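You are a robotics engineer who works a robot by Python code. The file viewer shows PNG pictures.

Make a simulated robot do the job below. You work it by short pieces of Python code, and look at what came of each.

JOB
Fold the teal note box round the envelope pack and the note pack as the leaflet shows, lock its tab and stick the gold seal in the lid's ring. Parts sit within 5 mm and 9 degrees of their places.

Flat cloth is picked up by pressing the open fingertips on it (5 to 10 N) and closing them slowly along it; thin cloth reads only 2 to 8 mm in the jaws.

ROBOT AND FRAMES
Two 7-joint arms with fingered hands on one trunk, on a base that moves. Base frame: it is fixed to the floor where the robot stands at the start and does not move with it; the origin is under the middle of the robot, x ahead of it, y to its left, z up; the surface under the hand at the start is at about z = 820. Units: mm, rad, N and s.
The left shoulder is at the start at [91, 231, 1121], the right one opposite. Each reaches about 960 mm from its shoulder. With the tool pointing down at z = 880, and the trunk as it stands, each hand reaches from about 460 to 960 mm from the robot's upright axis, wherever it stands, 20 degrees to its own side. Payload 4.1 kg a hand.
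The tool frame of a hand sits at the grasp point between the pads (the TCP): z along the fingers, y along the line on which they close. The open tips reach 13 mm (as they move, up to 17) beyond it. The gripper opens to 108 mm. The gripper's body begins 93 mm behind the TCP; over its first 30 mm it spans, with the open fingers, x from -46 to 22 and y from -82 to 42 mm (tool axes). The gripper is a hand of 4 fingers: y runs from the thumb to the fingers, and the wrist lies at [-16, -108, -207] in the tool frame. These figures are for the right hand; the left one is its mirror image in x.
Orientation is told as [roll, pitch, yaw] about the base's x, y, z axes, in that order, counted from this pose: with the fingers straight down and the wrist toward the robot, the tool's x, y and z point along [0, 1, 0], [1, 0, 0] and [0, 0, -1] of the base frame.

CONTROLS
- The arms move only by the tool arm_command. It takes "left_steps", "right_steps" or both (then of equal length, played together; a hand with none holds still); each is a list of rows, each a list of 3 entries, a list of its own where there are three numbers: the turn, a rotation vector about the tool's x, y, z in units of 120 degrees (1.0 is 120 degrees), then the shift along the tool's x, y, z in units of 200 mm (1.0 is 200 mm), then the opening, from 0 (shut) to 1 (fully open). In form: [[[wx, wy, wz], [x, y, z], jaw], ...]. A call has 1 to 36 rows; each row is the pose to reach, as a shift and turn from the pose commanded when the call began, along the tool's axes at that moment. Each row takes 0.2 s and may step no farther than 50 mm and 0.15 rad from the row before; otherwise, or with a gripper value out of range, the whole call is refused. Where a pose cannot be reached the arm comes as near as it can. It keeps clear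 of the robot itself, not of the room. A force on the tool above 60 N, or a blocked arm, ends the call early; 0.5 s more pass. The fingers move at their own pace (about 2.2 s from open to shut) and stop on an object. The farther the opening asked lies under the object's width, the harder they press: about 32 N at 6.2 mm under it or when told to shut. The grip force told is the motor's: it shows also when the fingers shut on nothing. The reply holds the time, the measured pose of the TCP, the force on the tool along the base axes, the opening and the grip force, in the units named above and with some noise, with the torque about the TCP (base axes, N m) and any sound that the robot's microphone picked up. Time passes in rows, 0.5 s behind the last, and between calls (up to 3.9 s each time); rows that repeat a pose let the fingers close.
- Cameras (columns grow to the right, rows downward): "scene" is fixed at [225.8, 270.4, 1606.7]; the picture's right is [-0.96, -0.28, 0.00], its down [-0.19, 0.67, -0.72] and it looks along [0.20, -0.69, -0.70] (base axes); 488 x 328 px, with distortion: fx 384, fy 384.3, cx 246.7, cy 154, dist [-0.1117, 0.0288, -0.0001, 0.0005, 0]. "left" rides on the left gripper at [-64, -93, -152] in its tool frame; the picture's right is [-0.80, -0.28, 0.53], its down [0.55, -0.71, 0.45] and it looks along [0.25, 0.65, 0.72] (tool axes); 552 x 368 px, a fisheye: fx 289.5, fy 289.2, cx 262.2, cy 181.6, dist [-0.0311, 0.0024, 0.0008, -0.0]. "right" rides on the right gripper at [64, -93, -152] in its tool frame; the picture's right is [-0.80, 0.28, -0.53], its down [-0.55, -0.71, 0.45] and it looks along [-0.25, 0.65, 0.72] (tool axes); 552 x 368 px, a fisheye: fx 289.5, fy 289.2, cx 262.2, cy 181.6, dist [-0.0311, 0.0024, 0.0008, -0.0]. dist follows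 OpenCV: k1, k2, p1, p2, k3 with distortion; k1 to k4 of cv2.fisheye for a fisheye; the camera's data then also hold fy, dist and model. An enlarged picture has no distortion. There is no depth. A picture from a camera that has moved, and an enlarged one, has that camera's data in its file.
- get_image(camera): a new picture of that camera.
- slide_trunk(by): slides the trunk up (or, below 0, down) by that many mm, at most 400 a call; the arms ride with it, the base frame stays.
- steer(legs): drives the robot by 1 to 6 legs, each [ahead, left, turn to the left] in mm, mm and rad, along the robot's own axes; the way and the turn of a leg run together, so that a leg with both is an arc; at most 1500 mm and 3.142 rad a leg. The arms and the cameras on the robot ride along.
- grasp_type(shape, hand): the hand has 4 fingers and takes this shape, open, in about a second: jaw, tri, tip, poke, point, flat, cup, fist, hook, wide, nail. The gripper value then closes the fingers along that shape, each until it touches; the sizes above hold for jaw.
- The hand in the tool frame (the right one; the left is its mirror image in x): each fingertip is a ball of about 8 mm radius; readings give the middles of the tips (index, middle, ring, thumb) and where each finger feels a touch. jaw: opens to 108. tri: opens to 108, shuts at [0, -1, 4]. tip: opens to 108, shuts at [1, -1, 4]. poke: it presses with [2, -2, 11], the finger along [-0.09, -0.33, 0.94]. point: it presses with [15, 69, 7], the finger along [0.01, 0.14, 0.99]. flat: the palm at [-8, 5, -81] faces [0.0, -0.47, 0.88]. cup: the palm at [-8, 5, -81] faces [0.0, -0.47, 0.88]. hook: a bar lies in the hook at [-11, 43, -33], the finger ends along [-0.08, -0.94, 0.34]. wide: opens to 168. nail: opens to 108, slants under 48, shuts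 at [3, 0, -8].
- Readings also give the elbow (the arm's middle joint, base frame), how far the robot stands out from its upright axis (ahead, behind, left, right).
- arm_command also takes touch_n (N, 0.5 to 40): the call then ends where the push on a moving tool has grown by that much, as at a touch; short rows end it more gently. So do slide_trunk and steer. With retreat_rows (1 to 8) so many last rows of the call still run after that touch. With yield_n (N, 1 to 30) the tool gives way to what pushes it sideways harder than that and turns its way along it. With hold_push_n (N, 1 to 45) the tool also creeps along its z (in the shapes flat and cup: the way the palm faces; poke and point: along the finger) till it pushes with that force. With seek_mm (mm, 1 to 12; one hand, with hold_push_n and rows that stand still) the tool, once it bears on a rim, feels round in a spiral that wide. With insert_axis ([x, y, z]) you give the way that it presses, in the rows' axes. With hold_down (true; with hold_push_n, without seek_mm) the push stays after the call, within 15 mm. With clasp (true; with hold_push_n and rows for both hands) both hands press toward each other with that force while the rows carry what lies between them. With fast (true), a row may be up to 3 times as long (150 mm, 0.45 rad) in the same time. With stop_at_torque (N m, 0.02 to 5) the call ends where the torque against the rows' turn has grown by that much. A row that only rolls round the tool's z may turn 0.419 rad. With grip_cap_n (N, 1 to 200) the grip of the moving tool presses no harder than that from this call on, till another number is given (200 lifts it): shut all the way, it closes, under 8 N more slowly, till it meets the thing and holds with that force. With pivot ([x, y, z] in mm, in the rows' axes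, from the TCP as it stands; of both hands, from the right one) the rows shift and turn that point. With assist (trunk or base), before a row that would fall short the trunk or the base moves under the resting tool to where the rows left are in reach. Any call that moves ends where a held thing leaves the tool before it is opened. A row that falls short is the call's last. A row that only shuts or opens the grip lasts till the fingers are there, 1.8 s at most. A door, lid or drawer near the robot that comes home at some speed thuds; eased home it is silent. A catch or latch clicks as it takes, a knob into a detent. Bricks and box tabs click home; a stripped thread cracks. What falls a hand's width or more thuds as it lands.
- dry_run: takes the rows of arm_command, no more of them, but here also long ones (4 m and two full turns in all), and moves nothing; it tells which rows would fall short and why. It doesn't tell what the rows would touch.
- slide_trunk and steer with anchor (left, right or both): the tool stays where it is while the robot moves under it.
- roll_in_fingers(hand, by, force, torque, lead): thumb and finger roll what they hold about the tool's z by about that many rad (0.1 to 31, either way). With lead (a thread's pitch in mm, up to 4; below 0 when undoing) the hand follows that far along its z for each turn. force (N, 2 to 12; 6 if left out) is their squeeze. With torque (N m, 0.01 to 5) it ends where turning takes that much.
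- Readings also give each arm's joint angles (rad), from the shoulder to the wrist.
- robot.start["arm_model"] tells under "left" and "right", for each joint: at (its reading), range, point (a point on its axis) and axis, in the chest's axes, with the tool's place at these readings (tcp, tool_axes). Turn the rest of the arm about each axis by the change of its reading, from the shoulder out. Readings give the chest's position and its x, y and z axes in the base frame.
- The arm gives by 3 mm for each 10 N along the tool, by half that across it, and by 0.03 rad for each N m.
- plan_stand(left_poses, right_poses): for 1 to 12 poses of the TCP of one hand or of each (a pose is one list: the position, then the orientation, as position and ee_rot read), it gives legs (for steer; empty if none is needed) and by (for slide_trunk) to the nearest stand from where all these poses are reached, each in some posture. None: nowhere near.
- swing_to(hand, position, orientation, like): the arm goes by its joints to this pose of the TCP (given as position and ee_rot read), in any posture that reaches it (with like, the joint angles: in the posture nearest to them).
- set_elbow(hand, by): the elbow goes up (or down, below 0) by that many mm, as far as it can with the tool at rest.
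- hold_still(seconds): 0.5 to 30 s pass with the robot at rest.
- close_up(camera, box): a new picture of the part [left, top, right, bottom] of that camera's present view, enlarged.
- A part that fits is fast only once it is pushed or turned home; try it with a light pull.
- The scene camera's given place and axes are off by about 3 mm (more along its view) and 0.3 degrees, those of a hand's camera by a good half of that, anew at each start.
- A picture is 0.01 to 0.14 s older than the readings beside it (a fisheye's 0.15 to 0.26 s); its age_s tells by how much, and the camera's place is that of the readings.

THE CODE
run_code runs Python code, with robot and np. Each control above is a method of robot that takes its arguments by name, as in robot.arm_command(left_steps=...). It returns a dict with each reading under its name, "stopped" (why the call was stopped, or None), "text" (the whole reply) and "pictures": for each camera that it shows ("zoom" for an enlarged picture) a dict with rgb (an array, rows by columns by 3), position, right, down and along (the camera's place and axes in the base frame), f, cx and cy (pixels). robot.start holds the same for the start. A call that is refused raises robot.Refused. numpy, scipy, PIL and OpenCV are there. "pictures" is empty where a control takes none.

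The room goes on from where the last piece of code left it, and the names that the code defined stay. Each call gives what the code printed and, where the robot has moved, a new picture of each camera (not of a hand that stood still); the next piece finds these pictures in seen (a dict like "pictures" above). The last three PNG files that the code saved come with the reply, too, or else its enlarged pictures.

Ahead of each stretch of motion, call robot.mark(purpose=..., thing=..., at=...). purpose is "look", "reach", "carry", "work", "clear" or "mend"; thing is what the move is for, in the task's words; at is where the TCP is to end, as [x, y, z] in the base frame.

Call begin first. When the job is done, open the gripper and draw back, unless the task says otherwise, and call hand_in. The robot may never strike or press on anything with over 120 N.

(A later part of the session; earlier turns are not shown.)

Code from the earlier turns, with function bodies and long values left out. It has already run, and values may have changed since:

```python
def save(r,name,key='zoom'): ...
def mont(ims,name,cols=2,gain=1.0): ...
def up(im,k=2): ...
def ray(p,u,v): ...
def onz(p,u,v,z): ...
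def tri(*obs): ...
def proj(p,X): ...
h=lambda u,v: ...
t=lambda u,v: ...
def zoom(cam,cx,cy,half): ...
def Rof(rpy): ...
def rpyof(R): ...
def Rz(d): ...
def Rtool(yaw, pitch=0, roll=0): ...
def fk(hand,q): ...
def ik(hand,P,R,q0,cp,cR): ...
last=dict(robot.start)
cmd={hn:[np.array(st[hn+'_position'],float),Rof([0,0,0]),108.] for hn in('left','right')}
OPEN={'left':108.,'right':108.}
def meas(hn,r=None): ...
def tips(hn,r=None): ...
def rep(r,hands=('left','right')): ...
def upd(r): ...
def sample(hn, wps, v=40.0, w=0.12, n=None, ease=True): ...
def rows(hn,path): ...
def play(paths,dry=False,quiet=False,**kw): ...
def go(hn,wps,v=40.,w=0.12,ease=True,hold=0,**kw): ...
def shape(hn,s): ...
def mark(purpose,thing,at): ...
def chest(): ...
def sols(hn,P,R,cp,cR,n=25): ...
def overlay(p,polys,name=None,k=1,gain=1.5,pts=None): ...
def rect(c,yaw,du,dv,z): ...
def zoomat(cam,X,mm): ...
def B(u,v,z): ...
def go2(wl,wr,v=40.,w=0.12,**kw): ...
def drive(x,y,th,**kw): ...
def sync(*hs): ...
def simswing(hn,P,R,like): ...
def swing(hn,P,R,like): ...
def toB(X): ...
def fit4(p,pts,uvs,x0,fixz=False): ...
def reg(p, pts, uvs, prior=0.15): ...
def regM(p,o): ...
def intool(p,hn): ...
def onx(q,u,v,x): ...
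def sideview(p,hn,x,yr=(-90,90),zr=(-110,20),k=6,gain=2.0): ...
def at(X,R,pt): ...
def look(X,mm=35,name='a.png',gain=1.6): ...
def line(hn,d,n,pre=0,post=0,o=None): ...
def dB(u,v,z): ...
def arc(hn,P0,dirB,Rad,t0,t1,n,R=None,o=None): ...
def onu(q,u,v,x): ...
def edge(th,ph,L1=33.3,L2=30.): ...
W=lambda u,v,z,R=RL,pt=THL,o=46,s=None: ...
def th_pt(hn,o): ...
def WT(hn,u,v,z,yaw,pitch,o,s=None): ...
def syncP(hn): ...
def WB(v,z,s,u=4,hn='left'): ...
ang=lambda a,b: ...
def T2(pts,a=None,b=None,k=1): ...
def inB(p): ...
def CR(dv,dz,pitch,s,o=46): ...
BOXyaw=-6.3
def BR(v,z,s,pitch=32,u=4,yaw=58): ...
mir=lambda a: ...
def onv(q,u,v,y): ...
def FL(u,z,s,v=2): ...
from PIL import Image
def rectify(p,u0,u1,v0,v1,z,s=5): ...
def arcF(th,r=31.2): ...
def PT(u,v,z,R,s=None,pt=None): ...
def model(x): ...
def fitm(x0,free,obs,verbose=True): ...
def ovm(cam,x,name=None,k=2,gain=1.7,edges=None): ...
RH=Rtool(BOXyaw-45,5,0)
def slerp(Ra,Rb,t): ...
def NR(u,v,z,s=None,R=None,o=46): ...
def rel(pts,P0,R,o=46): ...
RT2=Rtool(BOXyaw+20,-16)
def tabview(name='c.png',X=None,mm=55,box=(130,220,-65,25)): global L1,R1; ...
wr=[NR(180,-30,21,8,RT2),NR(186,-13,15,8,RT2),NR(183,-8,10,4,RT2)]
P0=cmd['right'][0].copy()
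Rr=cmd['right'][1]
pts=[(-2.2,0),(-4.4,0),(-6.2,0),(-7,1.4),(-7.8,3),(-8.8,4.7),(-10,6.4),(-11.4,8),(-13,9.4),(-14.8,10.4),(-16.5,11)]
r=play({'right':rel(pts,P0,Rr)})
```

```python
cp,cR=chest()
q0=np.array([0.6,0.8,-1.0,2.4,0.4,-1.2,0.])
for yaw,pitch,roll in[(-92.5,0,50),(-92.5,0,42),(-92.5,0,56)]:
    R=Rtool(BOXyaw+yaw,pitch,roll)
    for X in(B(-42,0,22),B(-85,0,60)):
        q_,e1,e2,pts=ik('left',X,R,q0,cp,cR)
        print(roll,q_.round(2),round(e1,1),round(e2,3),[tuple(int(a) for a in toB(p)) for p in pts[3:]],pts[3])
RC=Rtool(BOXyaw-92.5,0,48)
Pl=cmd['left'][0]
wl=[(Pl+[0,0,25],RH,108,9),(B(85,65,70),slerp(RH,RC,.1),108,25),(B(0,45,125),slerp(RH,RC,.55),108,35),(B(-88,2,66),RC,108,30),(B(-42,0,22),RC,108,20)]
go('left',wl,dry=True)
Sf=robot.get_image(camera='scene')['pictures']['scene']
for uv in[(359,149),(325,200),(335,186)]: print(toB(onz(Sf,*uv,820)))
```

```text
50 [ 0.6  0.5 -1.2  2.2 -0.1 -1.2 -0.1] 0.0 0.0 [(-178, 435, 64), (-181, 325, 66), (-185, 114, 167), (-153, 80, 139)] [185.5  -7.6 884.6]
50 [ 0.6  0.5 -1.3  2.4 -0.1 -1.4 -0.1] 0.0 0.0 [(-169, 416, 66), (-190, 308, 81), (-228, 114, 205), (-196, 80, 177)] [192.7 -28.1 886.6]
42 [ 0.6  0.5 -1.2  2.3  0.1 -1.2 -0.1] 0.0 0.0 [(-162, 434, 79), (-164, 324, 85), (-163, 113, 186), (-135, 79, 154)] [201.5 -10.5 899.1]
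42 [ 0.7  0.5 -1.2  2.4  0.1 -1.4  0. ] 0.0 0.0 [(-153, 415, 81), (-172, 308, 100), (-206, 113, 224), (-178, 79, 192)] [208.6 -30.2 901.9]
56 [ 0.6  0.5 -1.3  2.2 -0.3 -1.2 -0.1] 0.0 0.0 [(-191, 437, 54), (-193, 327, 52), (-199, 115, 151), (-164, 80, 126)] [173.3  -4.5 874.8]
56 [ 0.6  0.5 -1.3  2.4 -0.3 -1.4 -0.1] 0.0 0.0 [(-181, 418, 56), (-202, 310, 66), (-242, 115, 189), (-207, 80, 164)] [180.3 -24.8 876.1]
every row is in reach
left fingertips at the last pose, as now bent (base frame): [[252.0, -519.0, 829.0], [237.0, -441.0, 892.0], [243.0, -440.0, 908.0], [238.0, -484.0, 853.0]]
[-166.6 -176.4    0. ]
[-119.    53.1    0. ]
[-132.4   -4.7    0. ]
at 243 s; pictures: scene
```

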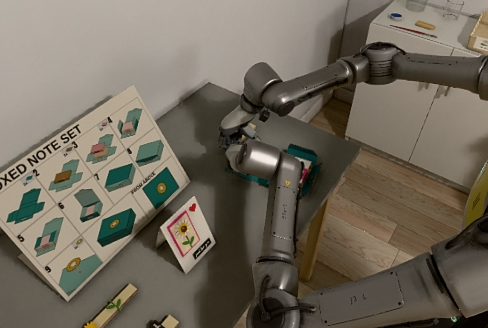

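```python
P0=cmd['right'][0].copy();Rr=cmd['right'][1]
pr=rel([(3,0.5),(7,0.5),(11,-1),(14,-4),(15,-7),(15,-9)],P0,Rr)
Pl=cmd['left'][0].copy()
pl=[tuple(cmd['left'])]*3+[(Pl+[0,0,k],RH,108) for k in(6,13,22)]
keep=list(cmd['left']);cmd['left']=list(pl[-1])
pl+=sample('left',[(B(90,65,65),slerp(RH,RC,.1),108,22),(B(5,45,125),slerp(RH,RC,.55),108,36),(B(-92,2,72),RC,108,30)]);cmd['left']=keep
print(len(pl))
mark('reach','side walls',pl[-1][0])
r=play({'left':pl,'right':pr})
r=shape('left','wide');rep(r,('left',))
print([toB(t) for t in tips('left')],[toB(t) for t in tips('right')])
```

```text
19
t 248.1 stopped None
left [224.4, -449.2, 893.2] rot [ 46.9   1.4 -99. ] F [0.1, -0.2, 0.1] T [0.03, -0.01, 0.03] open 103.8 grip 0.0
   tips [[-14.4, 67.3, -0.1], [10.6, -8.4, -60.9], [26.6, -9.4, -67.8], [-10.7, 35.3, -29.5]] cmd-meas [-0.4  1.  -1.2]
right [465.3, -495.7, 830.7] rot [ 0.2 15.8 13.7] F [0.6, -0.9, -0.7] T [0.02, -0.03, -0.02] open 44.3 grip 0.0
   tips [[0.2, 30.1, -7.0], [-9.9, -4.3, -50.4], [-27.3, -6.8, -60.2], [-2.5, -30.7, -10.0]] cmd-meas [-1.1 -0.7  0. ]
  > left joints allow a turn about the tool's z of: [4.189, -2.094]
  > right joints allow a turn about the tool's z of: [1.571, -1.047]
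t 249.0 stopped None
left [224.4, -449.2, 893.2] rot [ 46.9   1.4 -99. ] F [0.3, 0.4, 0.4] T [0.0, 0.0, -0.03] open 151.6 grip 0.0
   tips [[-8.8, 89.9, -17.8], [10.0, 87.7, -16.6], [29.4, 84.4, -16.9], [8.7, -78.6, -6.1]] cmd-meas [-0.4  1.  -1.2]
[array([-114.7,  -87.9,   76.7]), array([-100.9,  -86.7,   89.6]), array([-87.8, -84.4, 104.1]), array([-86.3,  79.2,  85.7])] [array([181.9,  -8.1,   9.2]), array([165.4, -24.9,  60.3]), array([171.6, -41.2,  70.4]), array([128.7, -30.4,  28.7])]
at 249 s; pictures: scene, right, left
```

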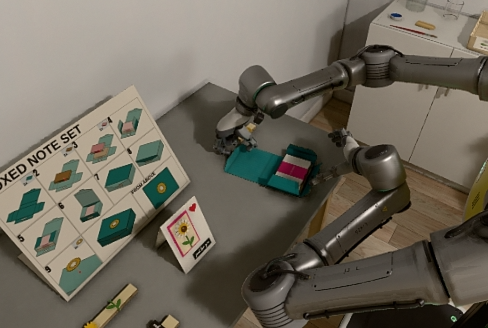

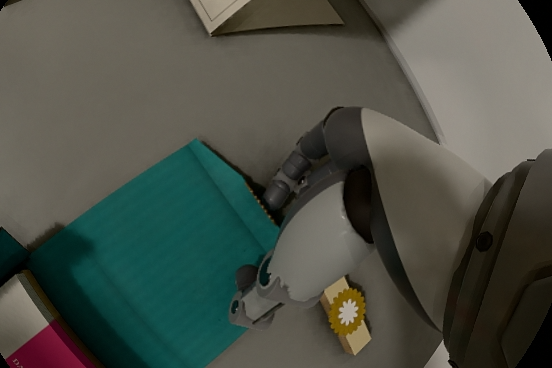

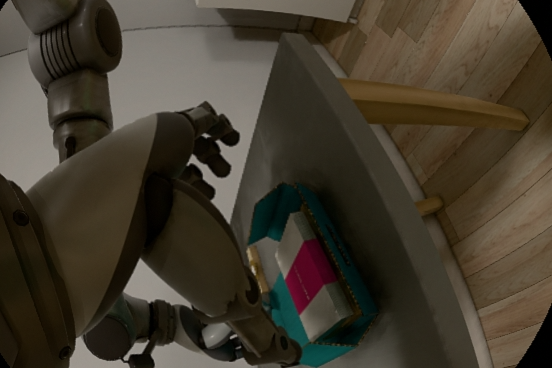

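```python
S1=zoomat('scene',B(-15,0,20),85);Image.fromarray(up(np.clip(S1['rgb']*1.7,0,255).astype(np.uint8),2)).save('a.png')
S2=zoomat('scene',B(150,-10,10),60);Image.fromarray(up(np.clip(S2['rgb']*1.7,0,255).astype(np.uint8),2)).save('b.png')
L1=zoomat('left',B(-35,0,25),85);Image.fromarray(up(np.clip(L1['rgb']*1.7,0,255).astype(np.uint8),2)).save('c.png')
R1=zoomat('right',B(160,10,10),65)
```

```text
at 249 s; pictures: a.png, b.png, c.png
```

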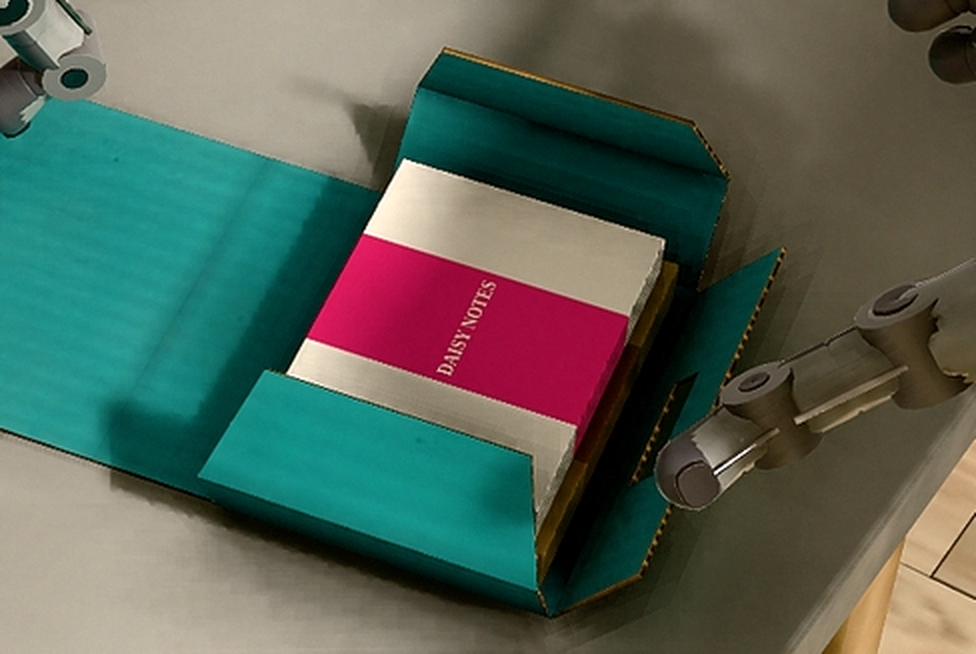

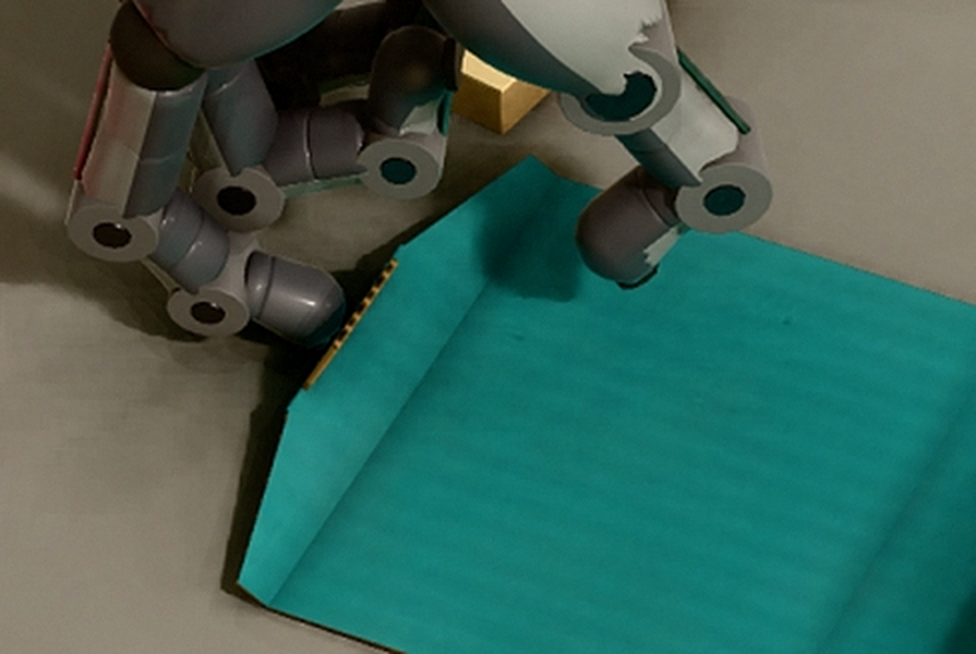

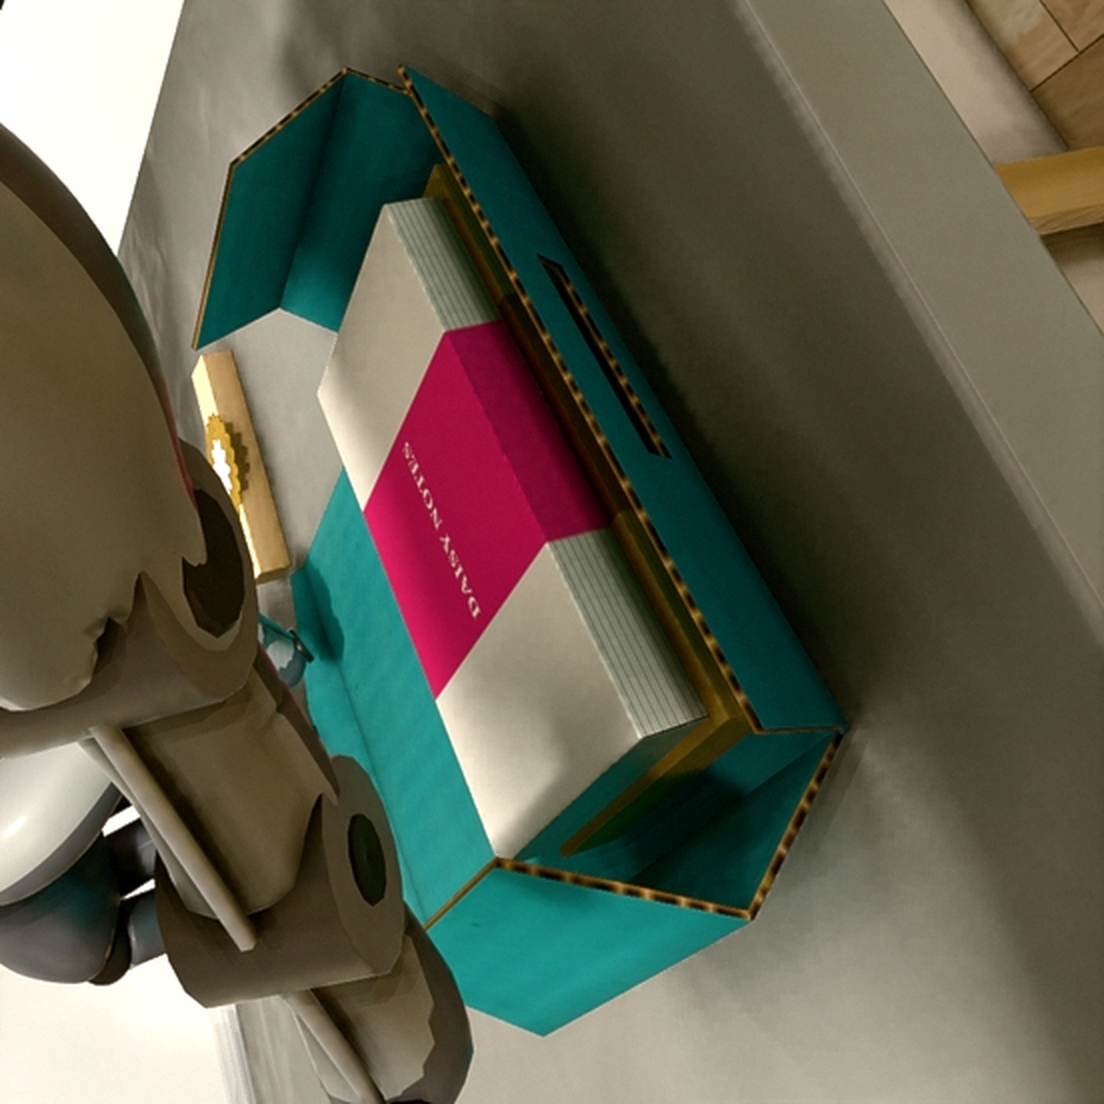

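```python
def model(x):
    g=lambda k:np.radians(x.get(k,0.))
    z0=1.0;o={};W=x.get('W',45.);Lh=x.get('Lh',62.2)
    for k,(u,v) in dict(baseFL=(-W,Lh),baseFR=(-W,-Lh),baseBL=(W,Lh),baseBR=(W,-Lh)).items(): o[k]=(u,v,z0)
    for s,n in((1,'L'),(-1,'R')):
        a=g('t'+n);b=a+g('p'+n);w=x.get('ws',32.5);d=x.get('wd',31.3)
        v1=Lh+w*np.cos(a);z1=z0+w*np.sin(a);v2=v1+d*np.cos(b);z2=z1+d*np.sin(b)
        for t,m in((-1,'F'),(1,'B')):
            o['wall'+n+m]=(W*t,s*v1,z1);o['dust'+n+m]=(35*t,s*v2,z2)
    a=g('tF');f=lambda r,v:(-W-r*np.cos(a),v,z0+r*np.sin(a));wf=x.get('wf',33.7);s0=x.get('s0',11);s1=x.get('s1',19.7)
    o.update(frontL=f(wf,Lh),frontR=f(wf,-Lh),slot1=f(s1,19.8),slot2=f(s1,-19.8),slot3=f(s0,-19.8),slot4=f(s0,19.8))
    a=g('tB');p=np.array([W,z0])+x.get('wb',33.5)*np.array([np.cos(a),np.sin(a)]);e=lambda p,v:(p[0],v,p[1])
    o['backL']=e(p,Lh);o['backR']=e(p,-Lh)
    a+=g('tD');d=np.array([np.cos(a),np.sin(a)]);wl=x.get('wl',94.2);o['lidC']=e(p+wl/2*d,0);p=p+wl*d;o['lidL']=e(p,Lh);o['lidR']=e(p,-Lh)
    a+=g('tP');d=np.array([np.cos(a),np.sin(a)]);o['lipL']=e(p+7.5*d,Lh);o['lipR']=e(p+7.5*d,-Lh);p=p+17.5*d;o['lipCL']=e(p,23.5);o['lipCR']=e(p,-23.5);o['tab0L']=e(p,18);o['tab0R']=e(p,-18)
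    a+=g('tT');d=np.array([np.cos(a),np.sin(a)]);p=p+8.8*d;o['tabL']=e(p,13);o['tabR']=e(p,-13)
    Rm=Rz(x.get('psi',0));t=np.array([x.get('u0',0),x.get('v0',0),x.get('z0',0)])
    return {k:Rm@np.array(v,float)+t for k,v in o.items()}
oS1=dict(dustRB=(444,49),dustRF=(696,123),wallRB=(415,90),wallRF=(728,177),baseFR=(698,290),dustLB=(268,370),dustLF=(532,456),wallLB=(197,477),wallLF=(539,588),baseFL=(551,614),frontL=(640,577),frontR=(784,248))
oS2=dict(lipL=(238,584),lidL=(271,606),lipCL=(287,407),lipCR=(400,247),lipR=(530,154),lidR=(558,177),tabR=(396,262),tab0L=(304,388))
X0=dict(u0=-15,v0=0,psi=-2,tL=60,pL=60,tR=60,pR=55,tF=60,tP=45,tT=90)
XS=fitm(X0,['u0','v0','psi','tL','pL','tR','pR','tF','tP','tT','wb'],[(S1,oS1),(S2,oS2)])
oL1=dict(frontL=(753,731),frontR=(401,67),baseFL=(844,731),baseFR=(490,113),wallLF=(751,915),dustLF=(497,861),wallLB=(543,1036),wallRF=(345,69),dustRF=(232,163),dustRB=(194,348),wallRB=(281,308),slot4=(672,460),slot3=(561,263),slot2=(538,254),slot1=(652,454))
XL=fitm(XS,['u0','v0','z0','psi','tL','pL','tR','pR','tF','ws','wd','wf','s0','s1','W'],[(L1,oL1)])
qS=inB(S1);qL=inB(L1)
def loc(X,x): return Rz(-x['psi'])@(np.array(X)-[x['u0'],x['v0'],x.get('z0',0)])
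for nm,uv in(('note BR',(404,159)),('note FR',(665,239))): print(nm,loc(onz(qS,*h(*uv),27),XS))
print('env FR top',loc(onz(qS,*h(678,265),13),XS))
zz=27+XL['z0']
for nm,uv in(('note FL',(640,738)),('note FR',(384,205)),('note BR',(318,393)),('note BL',(500,858))): print(nm,loc(onz(qL,*h(*uv),zz),XL))
for nm,uv in(('env FR',(437,165)),('env FL',(741,715))): print(nm,loc(onz(qL,*h(*uv),zz-14),XL))
ovm(L1,XL,'c.png');ovm(S2,XS,'b.png');ovm(R1,XS,'a.png');
```

```text
{'u0': -13.4, 'v0': 7.2, 'psi': -2.2, 'tL': 60.7, 'pL': 64.3, 'tR': 60.7, 'pR': 54.0, 'tF': 52.5, 'tP': 31.0, 'tT': 90.2, 'wb': 33.9} rms mm 0.6 res [-1.  -0.6 -0.8 -0.1 -0.2 -1.8  0.7  0.6  0.5  0.5 -0.6 -0.3  0.8  0.3 -0.1 -0.6  0.3  0.7 -0.3  1.2  0.2 -0.2  0.8 -0.9 -0.6  0.1 -0.6  0.8  0.2  0.4  0.2
 -0.1  0.1 -0.4  0.6 -0.1  0.3 -0.4 -0.4  0.3]
{'u0': -15.3, 'v0': 4.3, 'z0': 1.9, 'psi': -2.2, 'tL': 60.1, 'pL': 61.4, 'tR': 52.4, 'pR': 63.1, 'tF': 53.2, 'ws': 32.4, 'wd': 31.7, 'wf': 32.9, 's0': 9.1, 's1': 16.9, 'W': 45.4} rms mm 0.49 res [ 1.   0.2 -0.6 -0.4  0.6 -0.8 -0.2  0.8  0.5 -0.2  0.3  0.  -0.1 -0.6  0.1 -0.7 -0.  -0.  -0.2  0.3 -1.  -0.2 -0.2  0.1 -0.2  0.9  0.1  0.7 -0.4  0.1]
note BR [ 37.9 -51.4  27. ]
note FR [-35.4 -51.6  27. ]
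env FR top [-38.8 -57.6  13. ]
note FL [-34.1  53.   27. ]
note FR [-34.3 -52.1  27. ]
note BR [ 39.5 -52.2  27. ]
note BL [38.7 51.7 27. ]
env FR [-37.3 -57.9  13. ]
env FL [-40.2  55.5  13. ]
at 249 s; pictures: c.png, b.png, a.png
```

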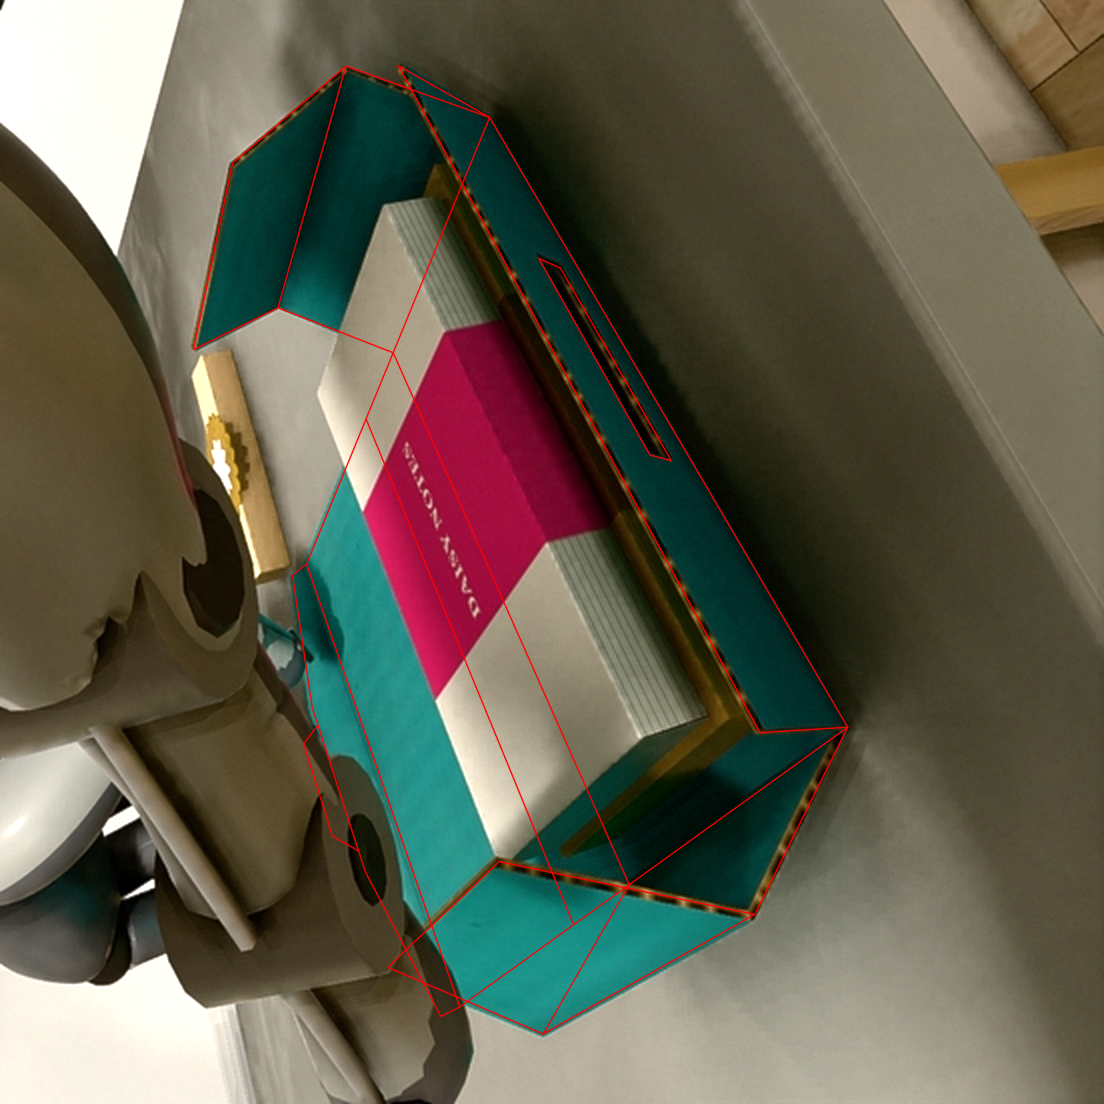

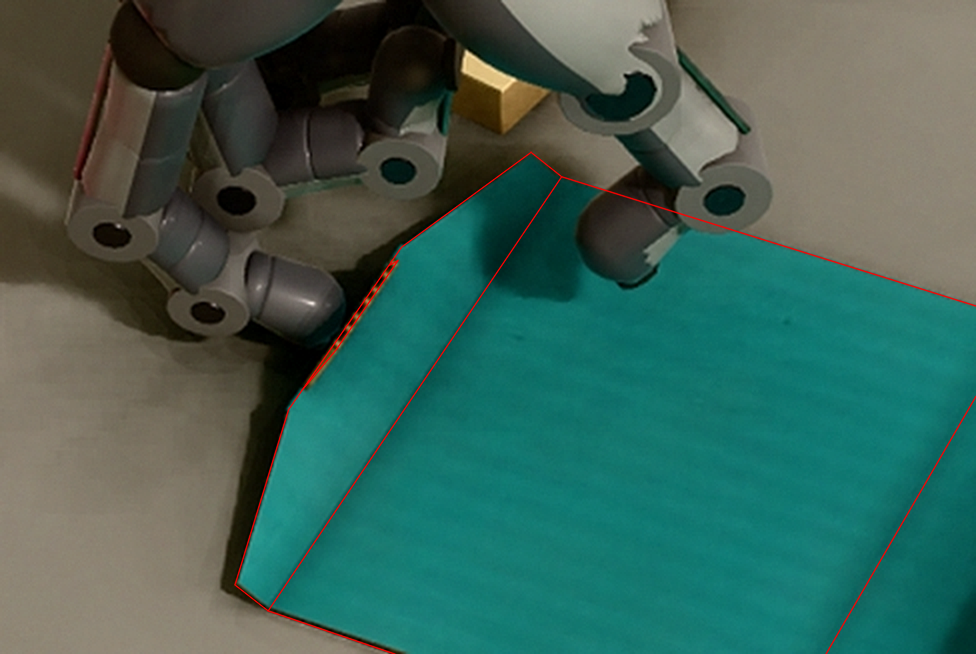

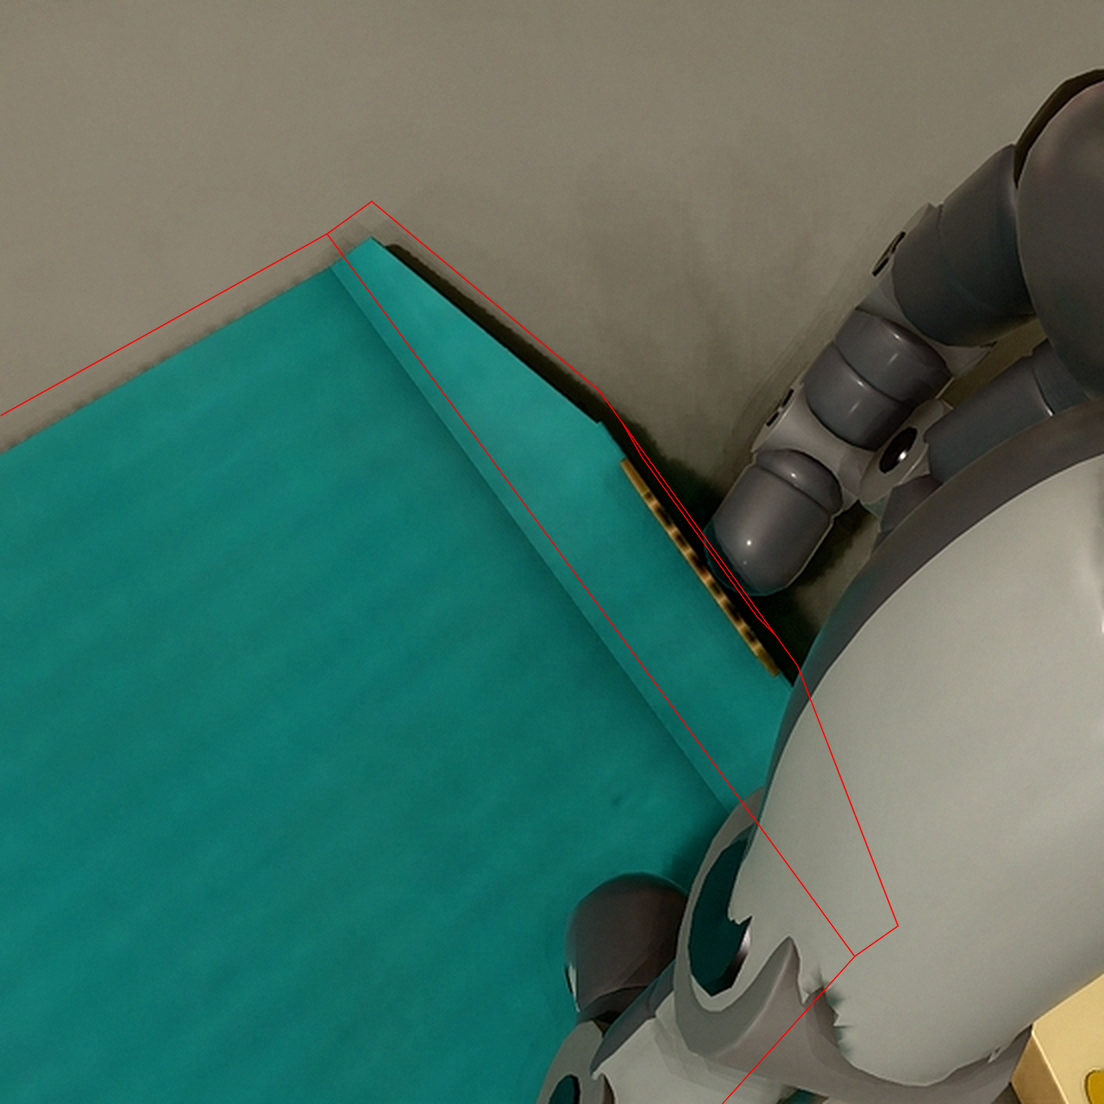

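```python
syncP('left');syncP('right')
XB=dict(XS,u0=-15.,v0=4.,psi=-2.2)
def C(u,v,z): return B(*(Rz(XB['psi'])@np.array([u,v,z],float)+[XB['u0'],XB['v0'],0]))
def toC(X): return loc(toB(X),dict(XB,z0=0))
def dC(u,v,z): return dB(*(Rz(XB['psi'])@np.array([u,v,z],float)))
CY=BOXyaw+XB['psi']
RC=Rtool(CY-90,0,48)
r=go('left',[(C(-22,0,18),RC,168,20)],dry=True)
import re
s=[l for l in r['text'].split('\n') if 'fingertips' in l][0];T=np.array(eval(s.split(': ')[-1]))
print([toC(t) for t in T]);print([(RC.T@(t-C(-22,0,18))).round(1) for t in T])
print(cmd['left'][2],OPEN)
```

```text
every row is in reach
left fingertips at the last pose, as now bent (base frame): [[245.0, -535.0, 842.0], [257.0, -538.0, 855.0], [267.0, -539.0, 870.0], [287.0, -359.0, 857.0]]
[array([-43.2, -87.7,  22. ]), array([-30.9, -88.9,  35. ]), array([-20.9, -88.4,  50. ]), array([-27.7,  92.6,  37. ])]
[array([-11.2,  87.7, -18.5]), array([  6.7,  88.9, -18. ]), array([ 24.5,  88.4, -20.6]), array([ 10.3, -92.6, -17. ])]
168.0 {'left': 168.0, 'right': 108.0}
at 249 s; pictures: scene, left
```

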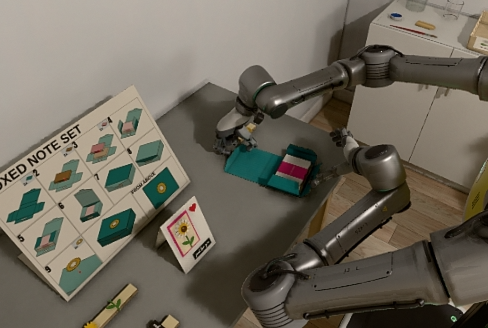

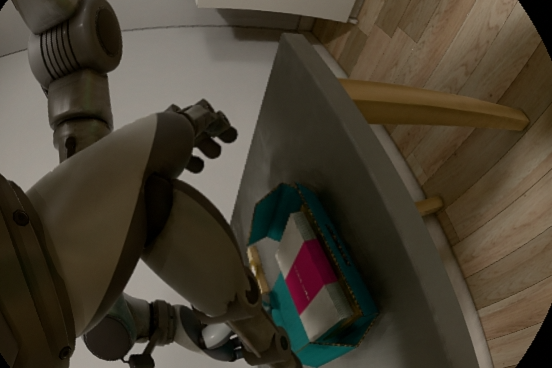

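```python
RC=Rtool(CY-90,3,48)
p=sample('left',[(C(-45,-2,36),RC,168,20),(C(-24,-2,17),RC,168,10)])
e=p[-1][0]
p+=[(e+dC(0,0.5*k,0),RC,o) for k,o in enumerate((158,148,139,133,130),0)]
mark('work','side walls',p[-1][0])
r=play({'left':p},grip_cap_n=5)
print([toC(t) for t in tips('left')])
S1=zoomat('scene',B(-15,0,20),85);Image.fromarray(up(np.clip(S1['rgb']*1.7,0,255).astype(np.uint8),2)).save('a.png')
L1=zoomat('left',B(-35,0,25),85);Image.fromarray(up(np.clip(L1['rgb']*1.7,0,255).astype(np.uint8),2)).save('c.png')
```

```text
t 252.5 stopped None
left [275.7, -448.1, 836.7] rot [ 47.   -1.6 -98.5] F [-1.8, 1.3, 3.2] T [0.17, -0.03, 0.08] open 156.7 grip 5.5
   tips [[-8.8, 83.1, -11.8], [10.0, 85.4, -13.9], [27.5, 82.9, -12.8], [9.8, -86.1, -13.5]] cmd-meas [ 1.3 -3.   0.3]
  > left_touch: [[-5.1, 78.2, -17.9], -, -, [3.3, -74.9, -15.6]]
  > right_touch: [[2.9, 25.1, -6.5], -, -, -]
  > left joints allow a turn about the tool's z of: [3.84, -2.094]
[array([-40.4, -80.2,  20.6]), array([-29.2, -82.1,  35.9]), array([-16.4, -79.3,  47.9]), array([-28.9,  89.3,  30.7])]
at 253 s; pictures: scene, left, a.png, c.png
```

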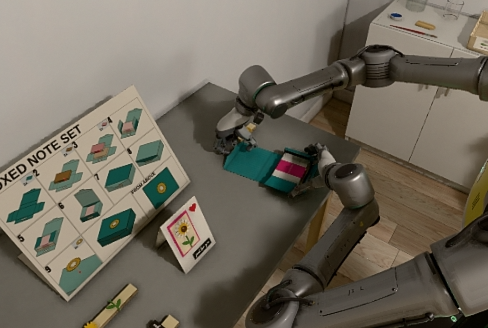

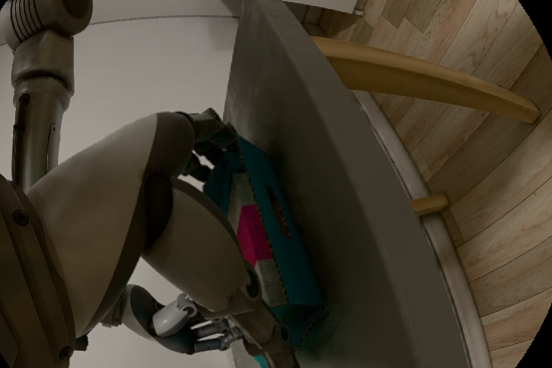

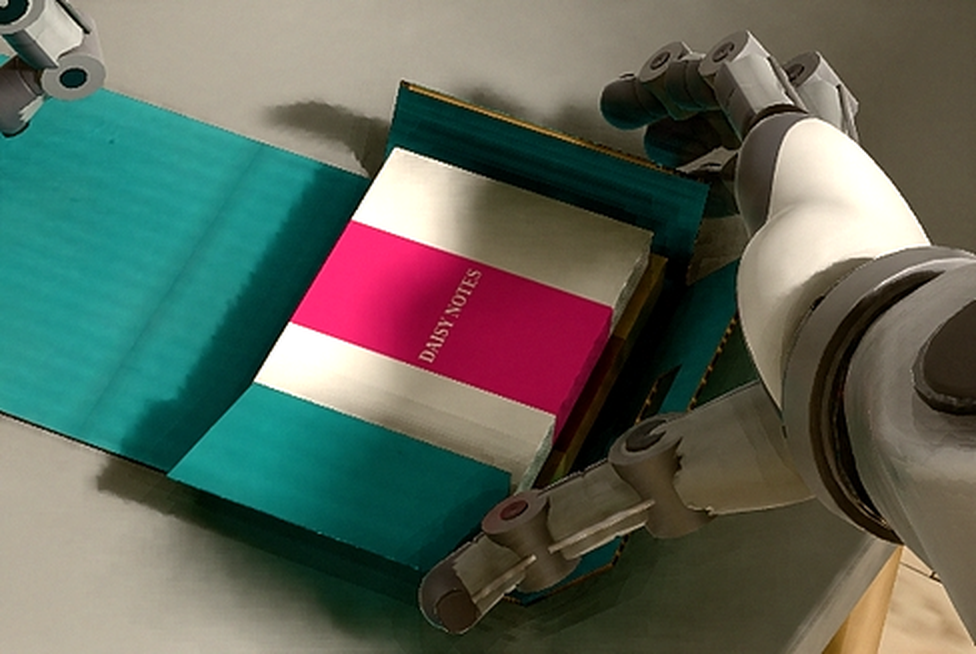

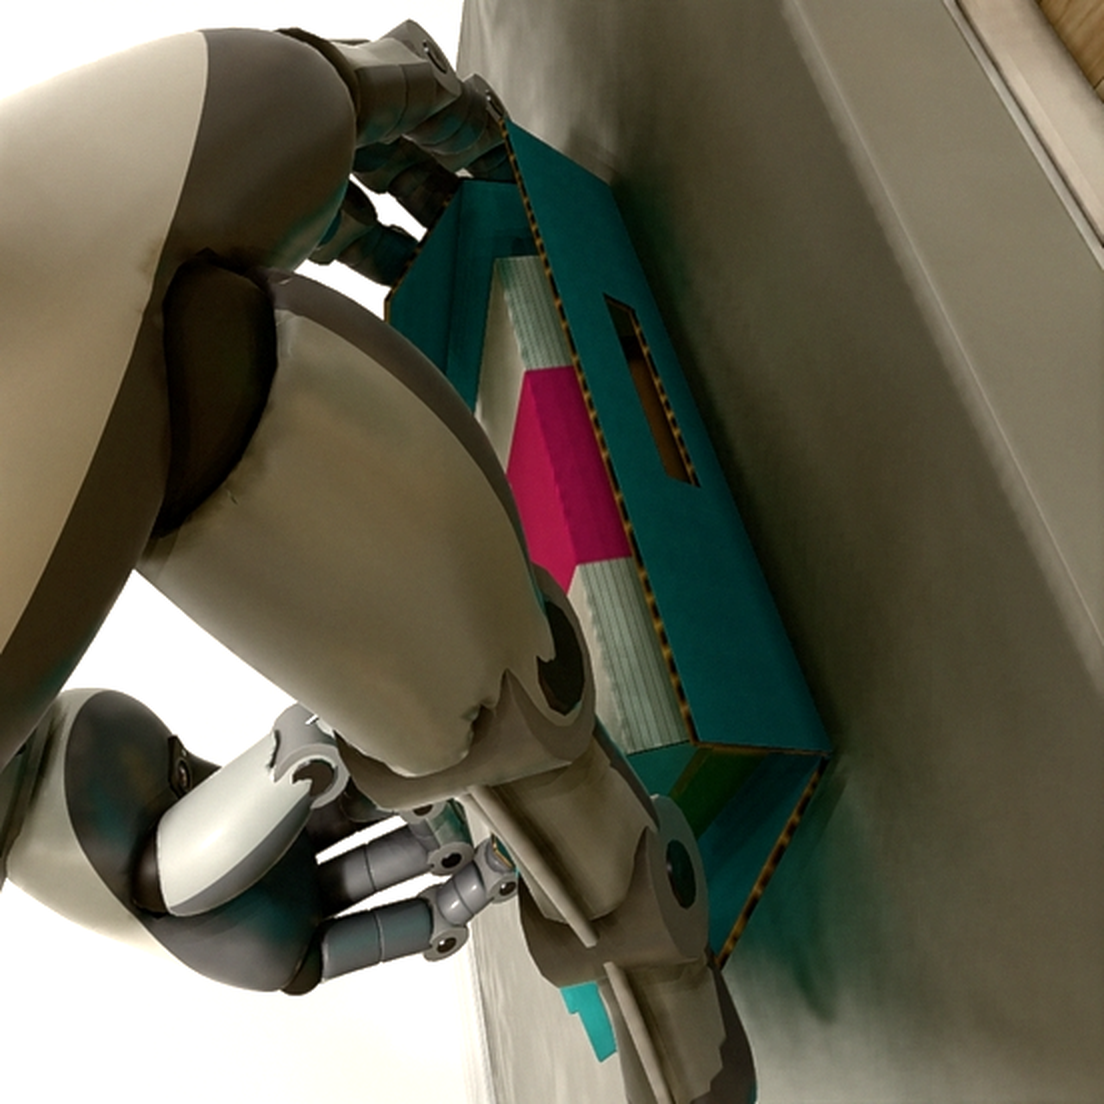

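```python
oS1=dict(dustRB=(402,82),baseFR=(688,284),wallRF=(710,183),dustLB=(255,385),dustLF=(509,471),wallLB=(168,476),baseFL=(524,605),frontL=(614,566))
X1=fitm(XS,['u0','v0','psi','tL','pL','tR','pR','tF'],[(S1,oS1)])
oL1=dict(frontL=(692,743),frontR=(506,124),baseFL=(829,754),baseFR=(609,184),wallLF=(720,968),wallRF=(462,178),dustRF=(386,300),slot4=(700,488),slot3=(633,307),slot2=(604,295),slot1=(672,480))
X2=fitm(XL,['u0','v0','z0','psi','tL','tR','pR','tF','s0','s1','wf'],[(L1,oL1)])
ovm(S1,X1,'a.png');ovm(L1,X2,'c.png');
Pm,Rm=meas('left')
for k in (0,3): print('touch',loc(toB(Pm+Rm@np.array(last['left_touch'][k])),dict(X2,z0=0)),'tip',loc(toB(tips('left')[k]),dict(X2,z0=0)))
```

```text
{'u0': -7.8, 'v0': 4.5, 'psi': -3.6, 'tL': 51.2, 'pL': 110.4, 'tR': 77.5, 'pR': 56.9, 'tF': 51.8} rms mm 0.48 res [ 0.7  0.2 -0.5 -0.2 -0.2  0.1 -0.8 -0.6  1.   0.8 -0.4 -0.2  0.1  0.1  0.2 -0.2]
{'u0': -10.0, 'v0': -0.8, 'z0': 2.5, 'psi': -4.3, 'tL': 50.0, 'tR': 82.3, 'pR': 59.9, 'tF': 54.4, 's0': 9.3, 's1': 17.0, 'wf': 31.5} rms mm 0.4 res [ 0.8  0.4 -0.5 -0.5  0.2 -0.4 -0.4 -0.3  0.4 -0.4  0.1 -0.3 -0.1  0.2 -0.3  0.1 -0.1  0.8  0.2  0.6 -0.5 -0.1]
touch [-44.9 -72.2  27.4] tip [-42.8 -77.3  20.6]
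touch [-43.   81.1  27.6] tip [-37.4  92.6  30.7]
at 253 s; pictures: a.png, c.png
```

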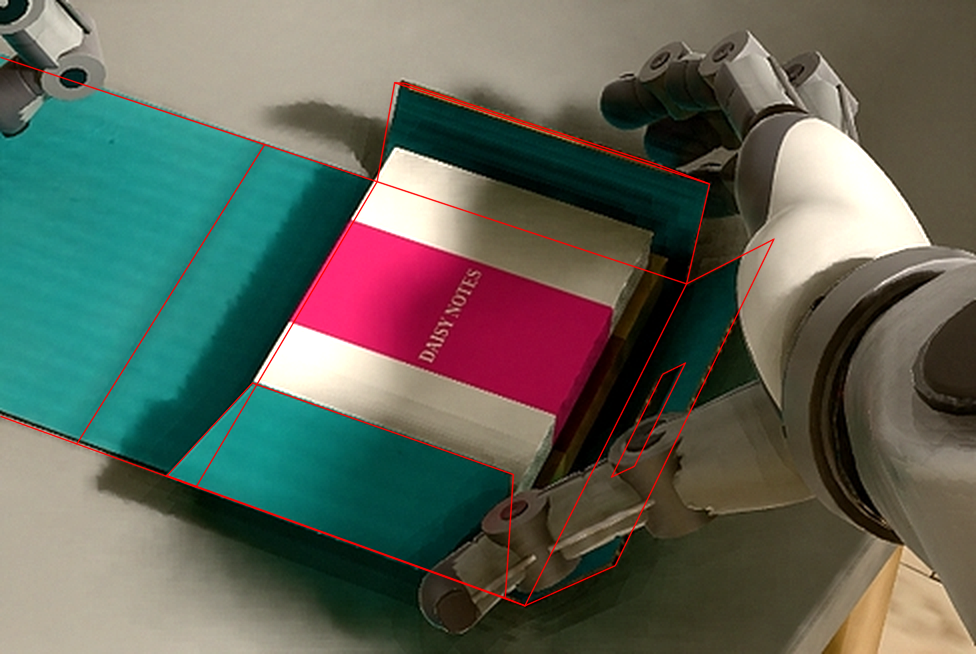

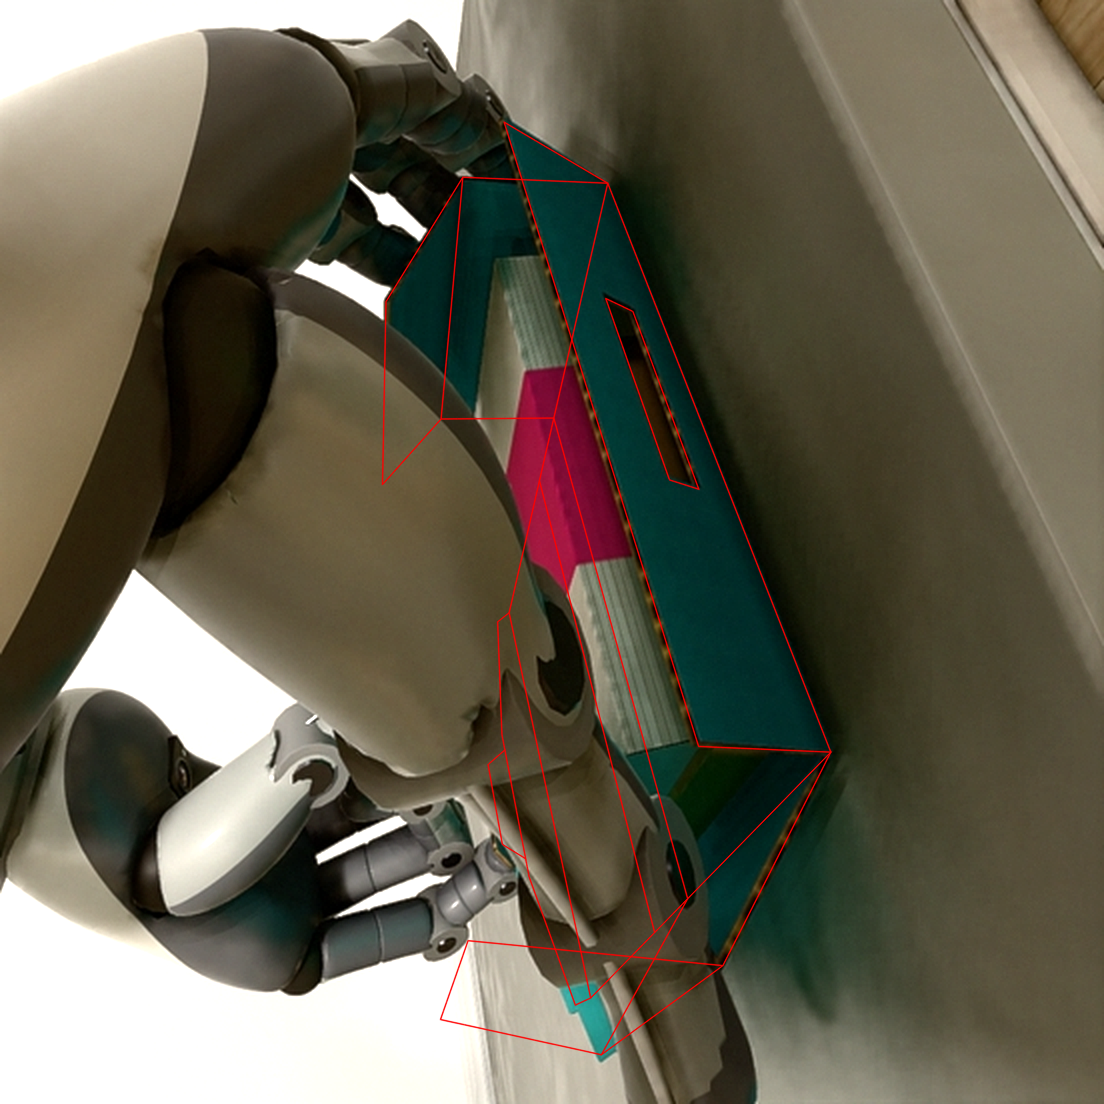

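```python
R1=zoomat('right',B(150,5,10),85)
Image.fromarray(up(np.clip(R1['rgb']*1.7,0,255).astype(np.uint8),2)).save('a.png')
ovm(R1,dict(X1,u0=X1['u0']-2,v0=X1['v0']-4.5),'b.png')
print(last['right_ft_force'],last['right_fingertips'])
```

```text
[0.6, 0.4, -0.2] [[-0.4, 31.3, -6.5], [-9.9, -4.3, -50.4], [-27.3, -6.8, -60.2], [-2.5, -30.7, -10.0]]
at 254 s; pictures: a.png, b.png
```

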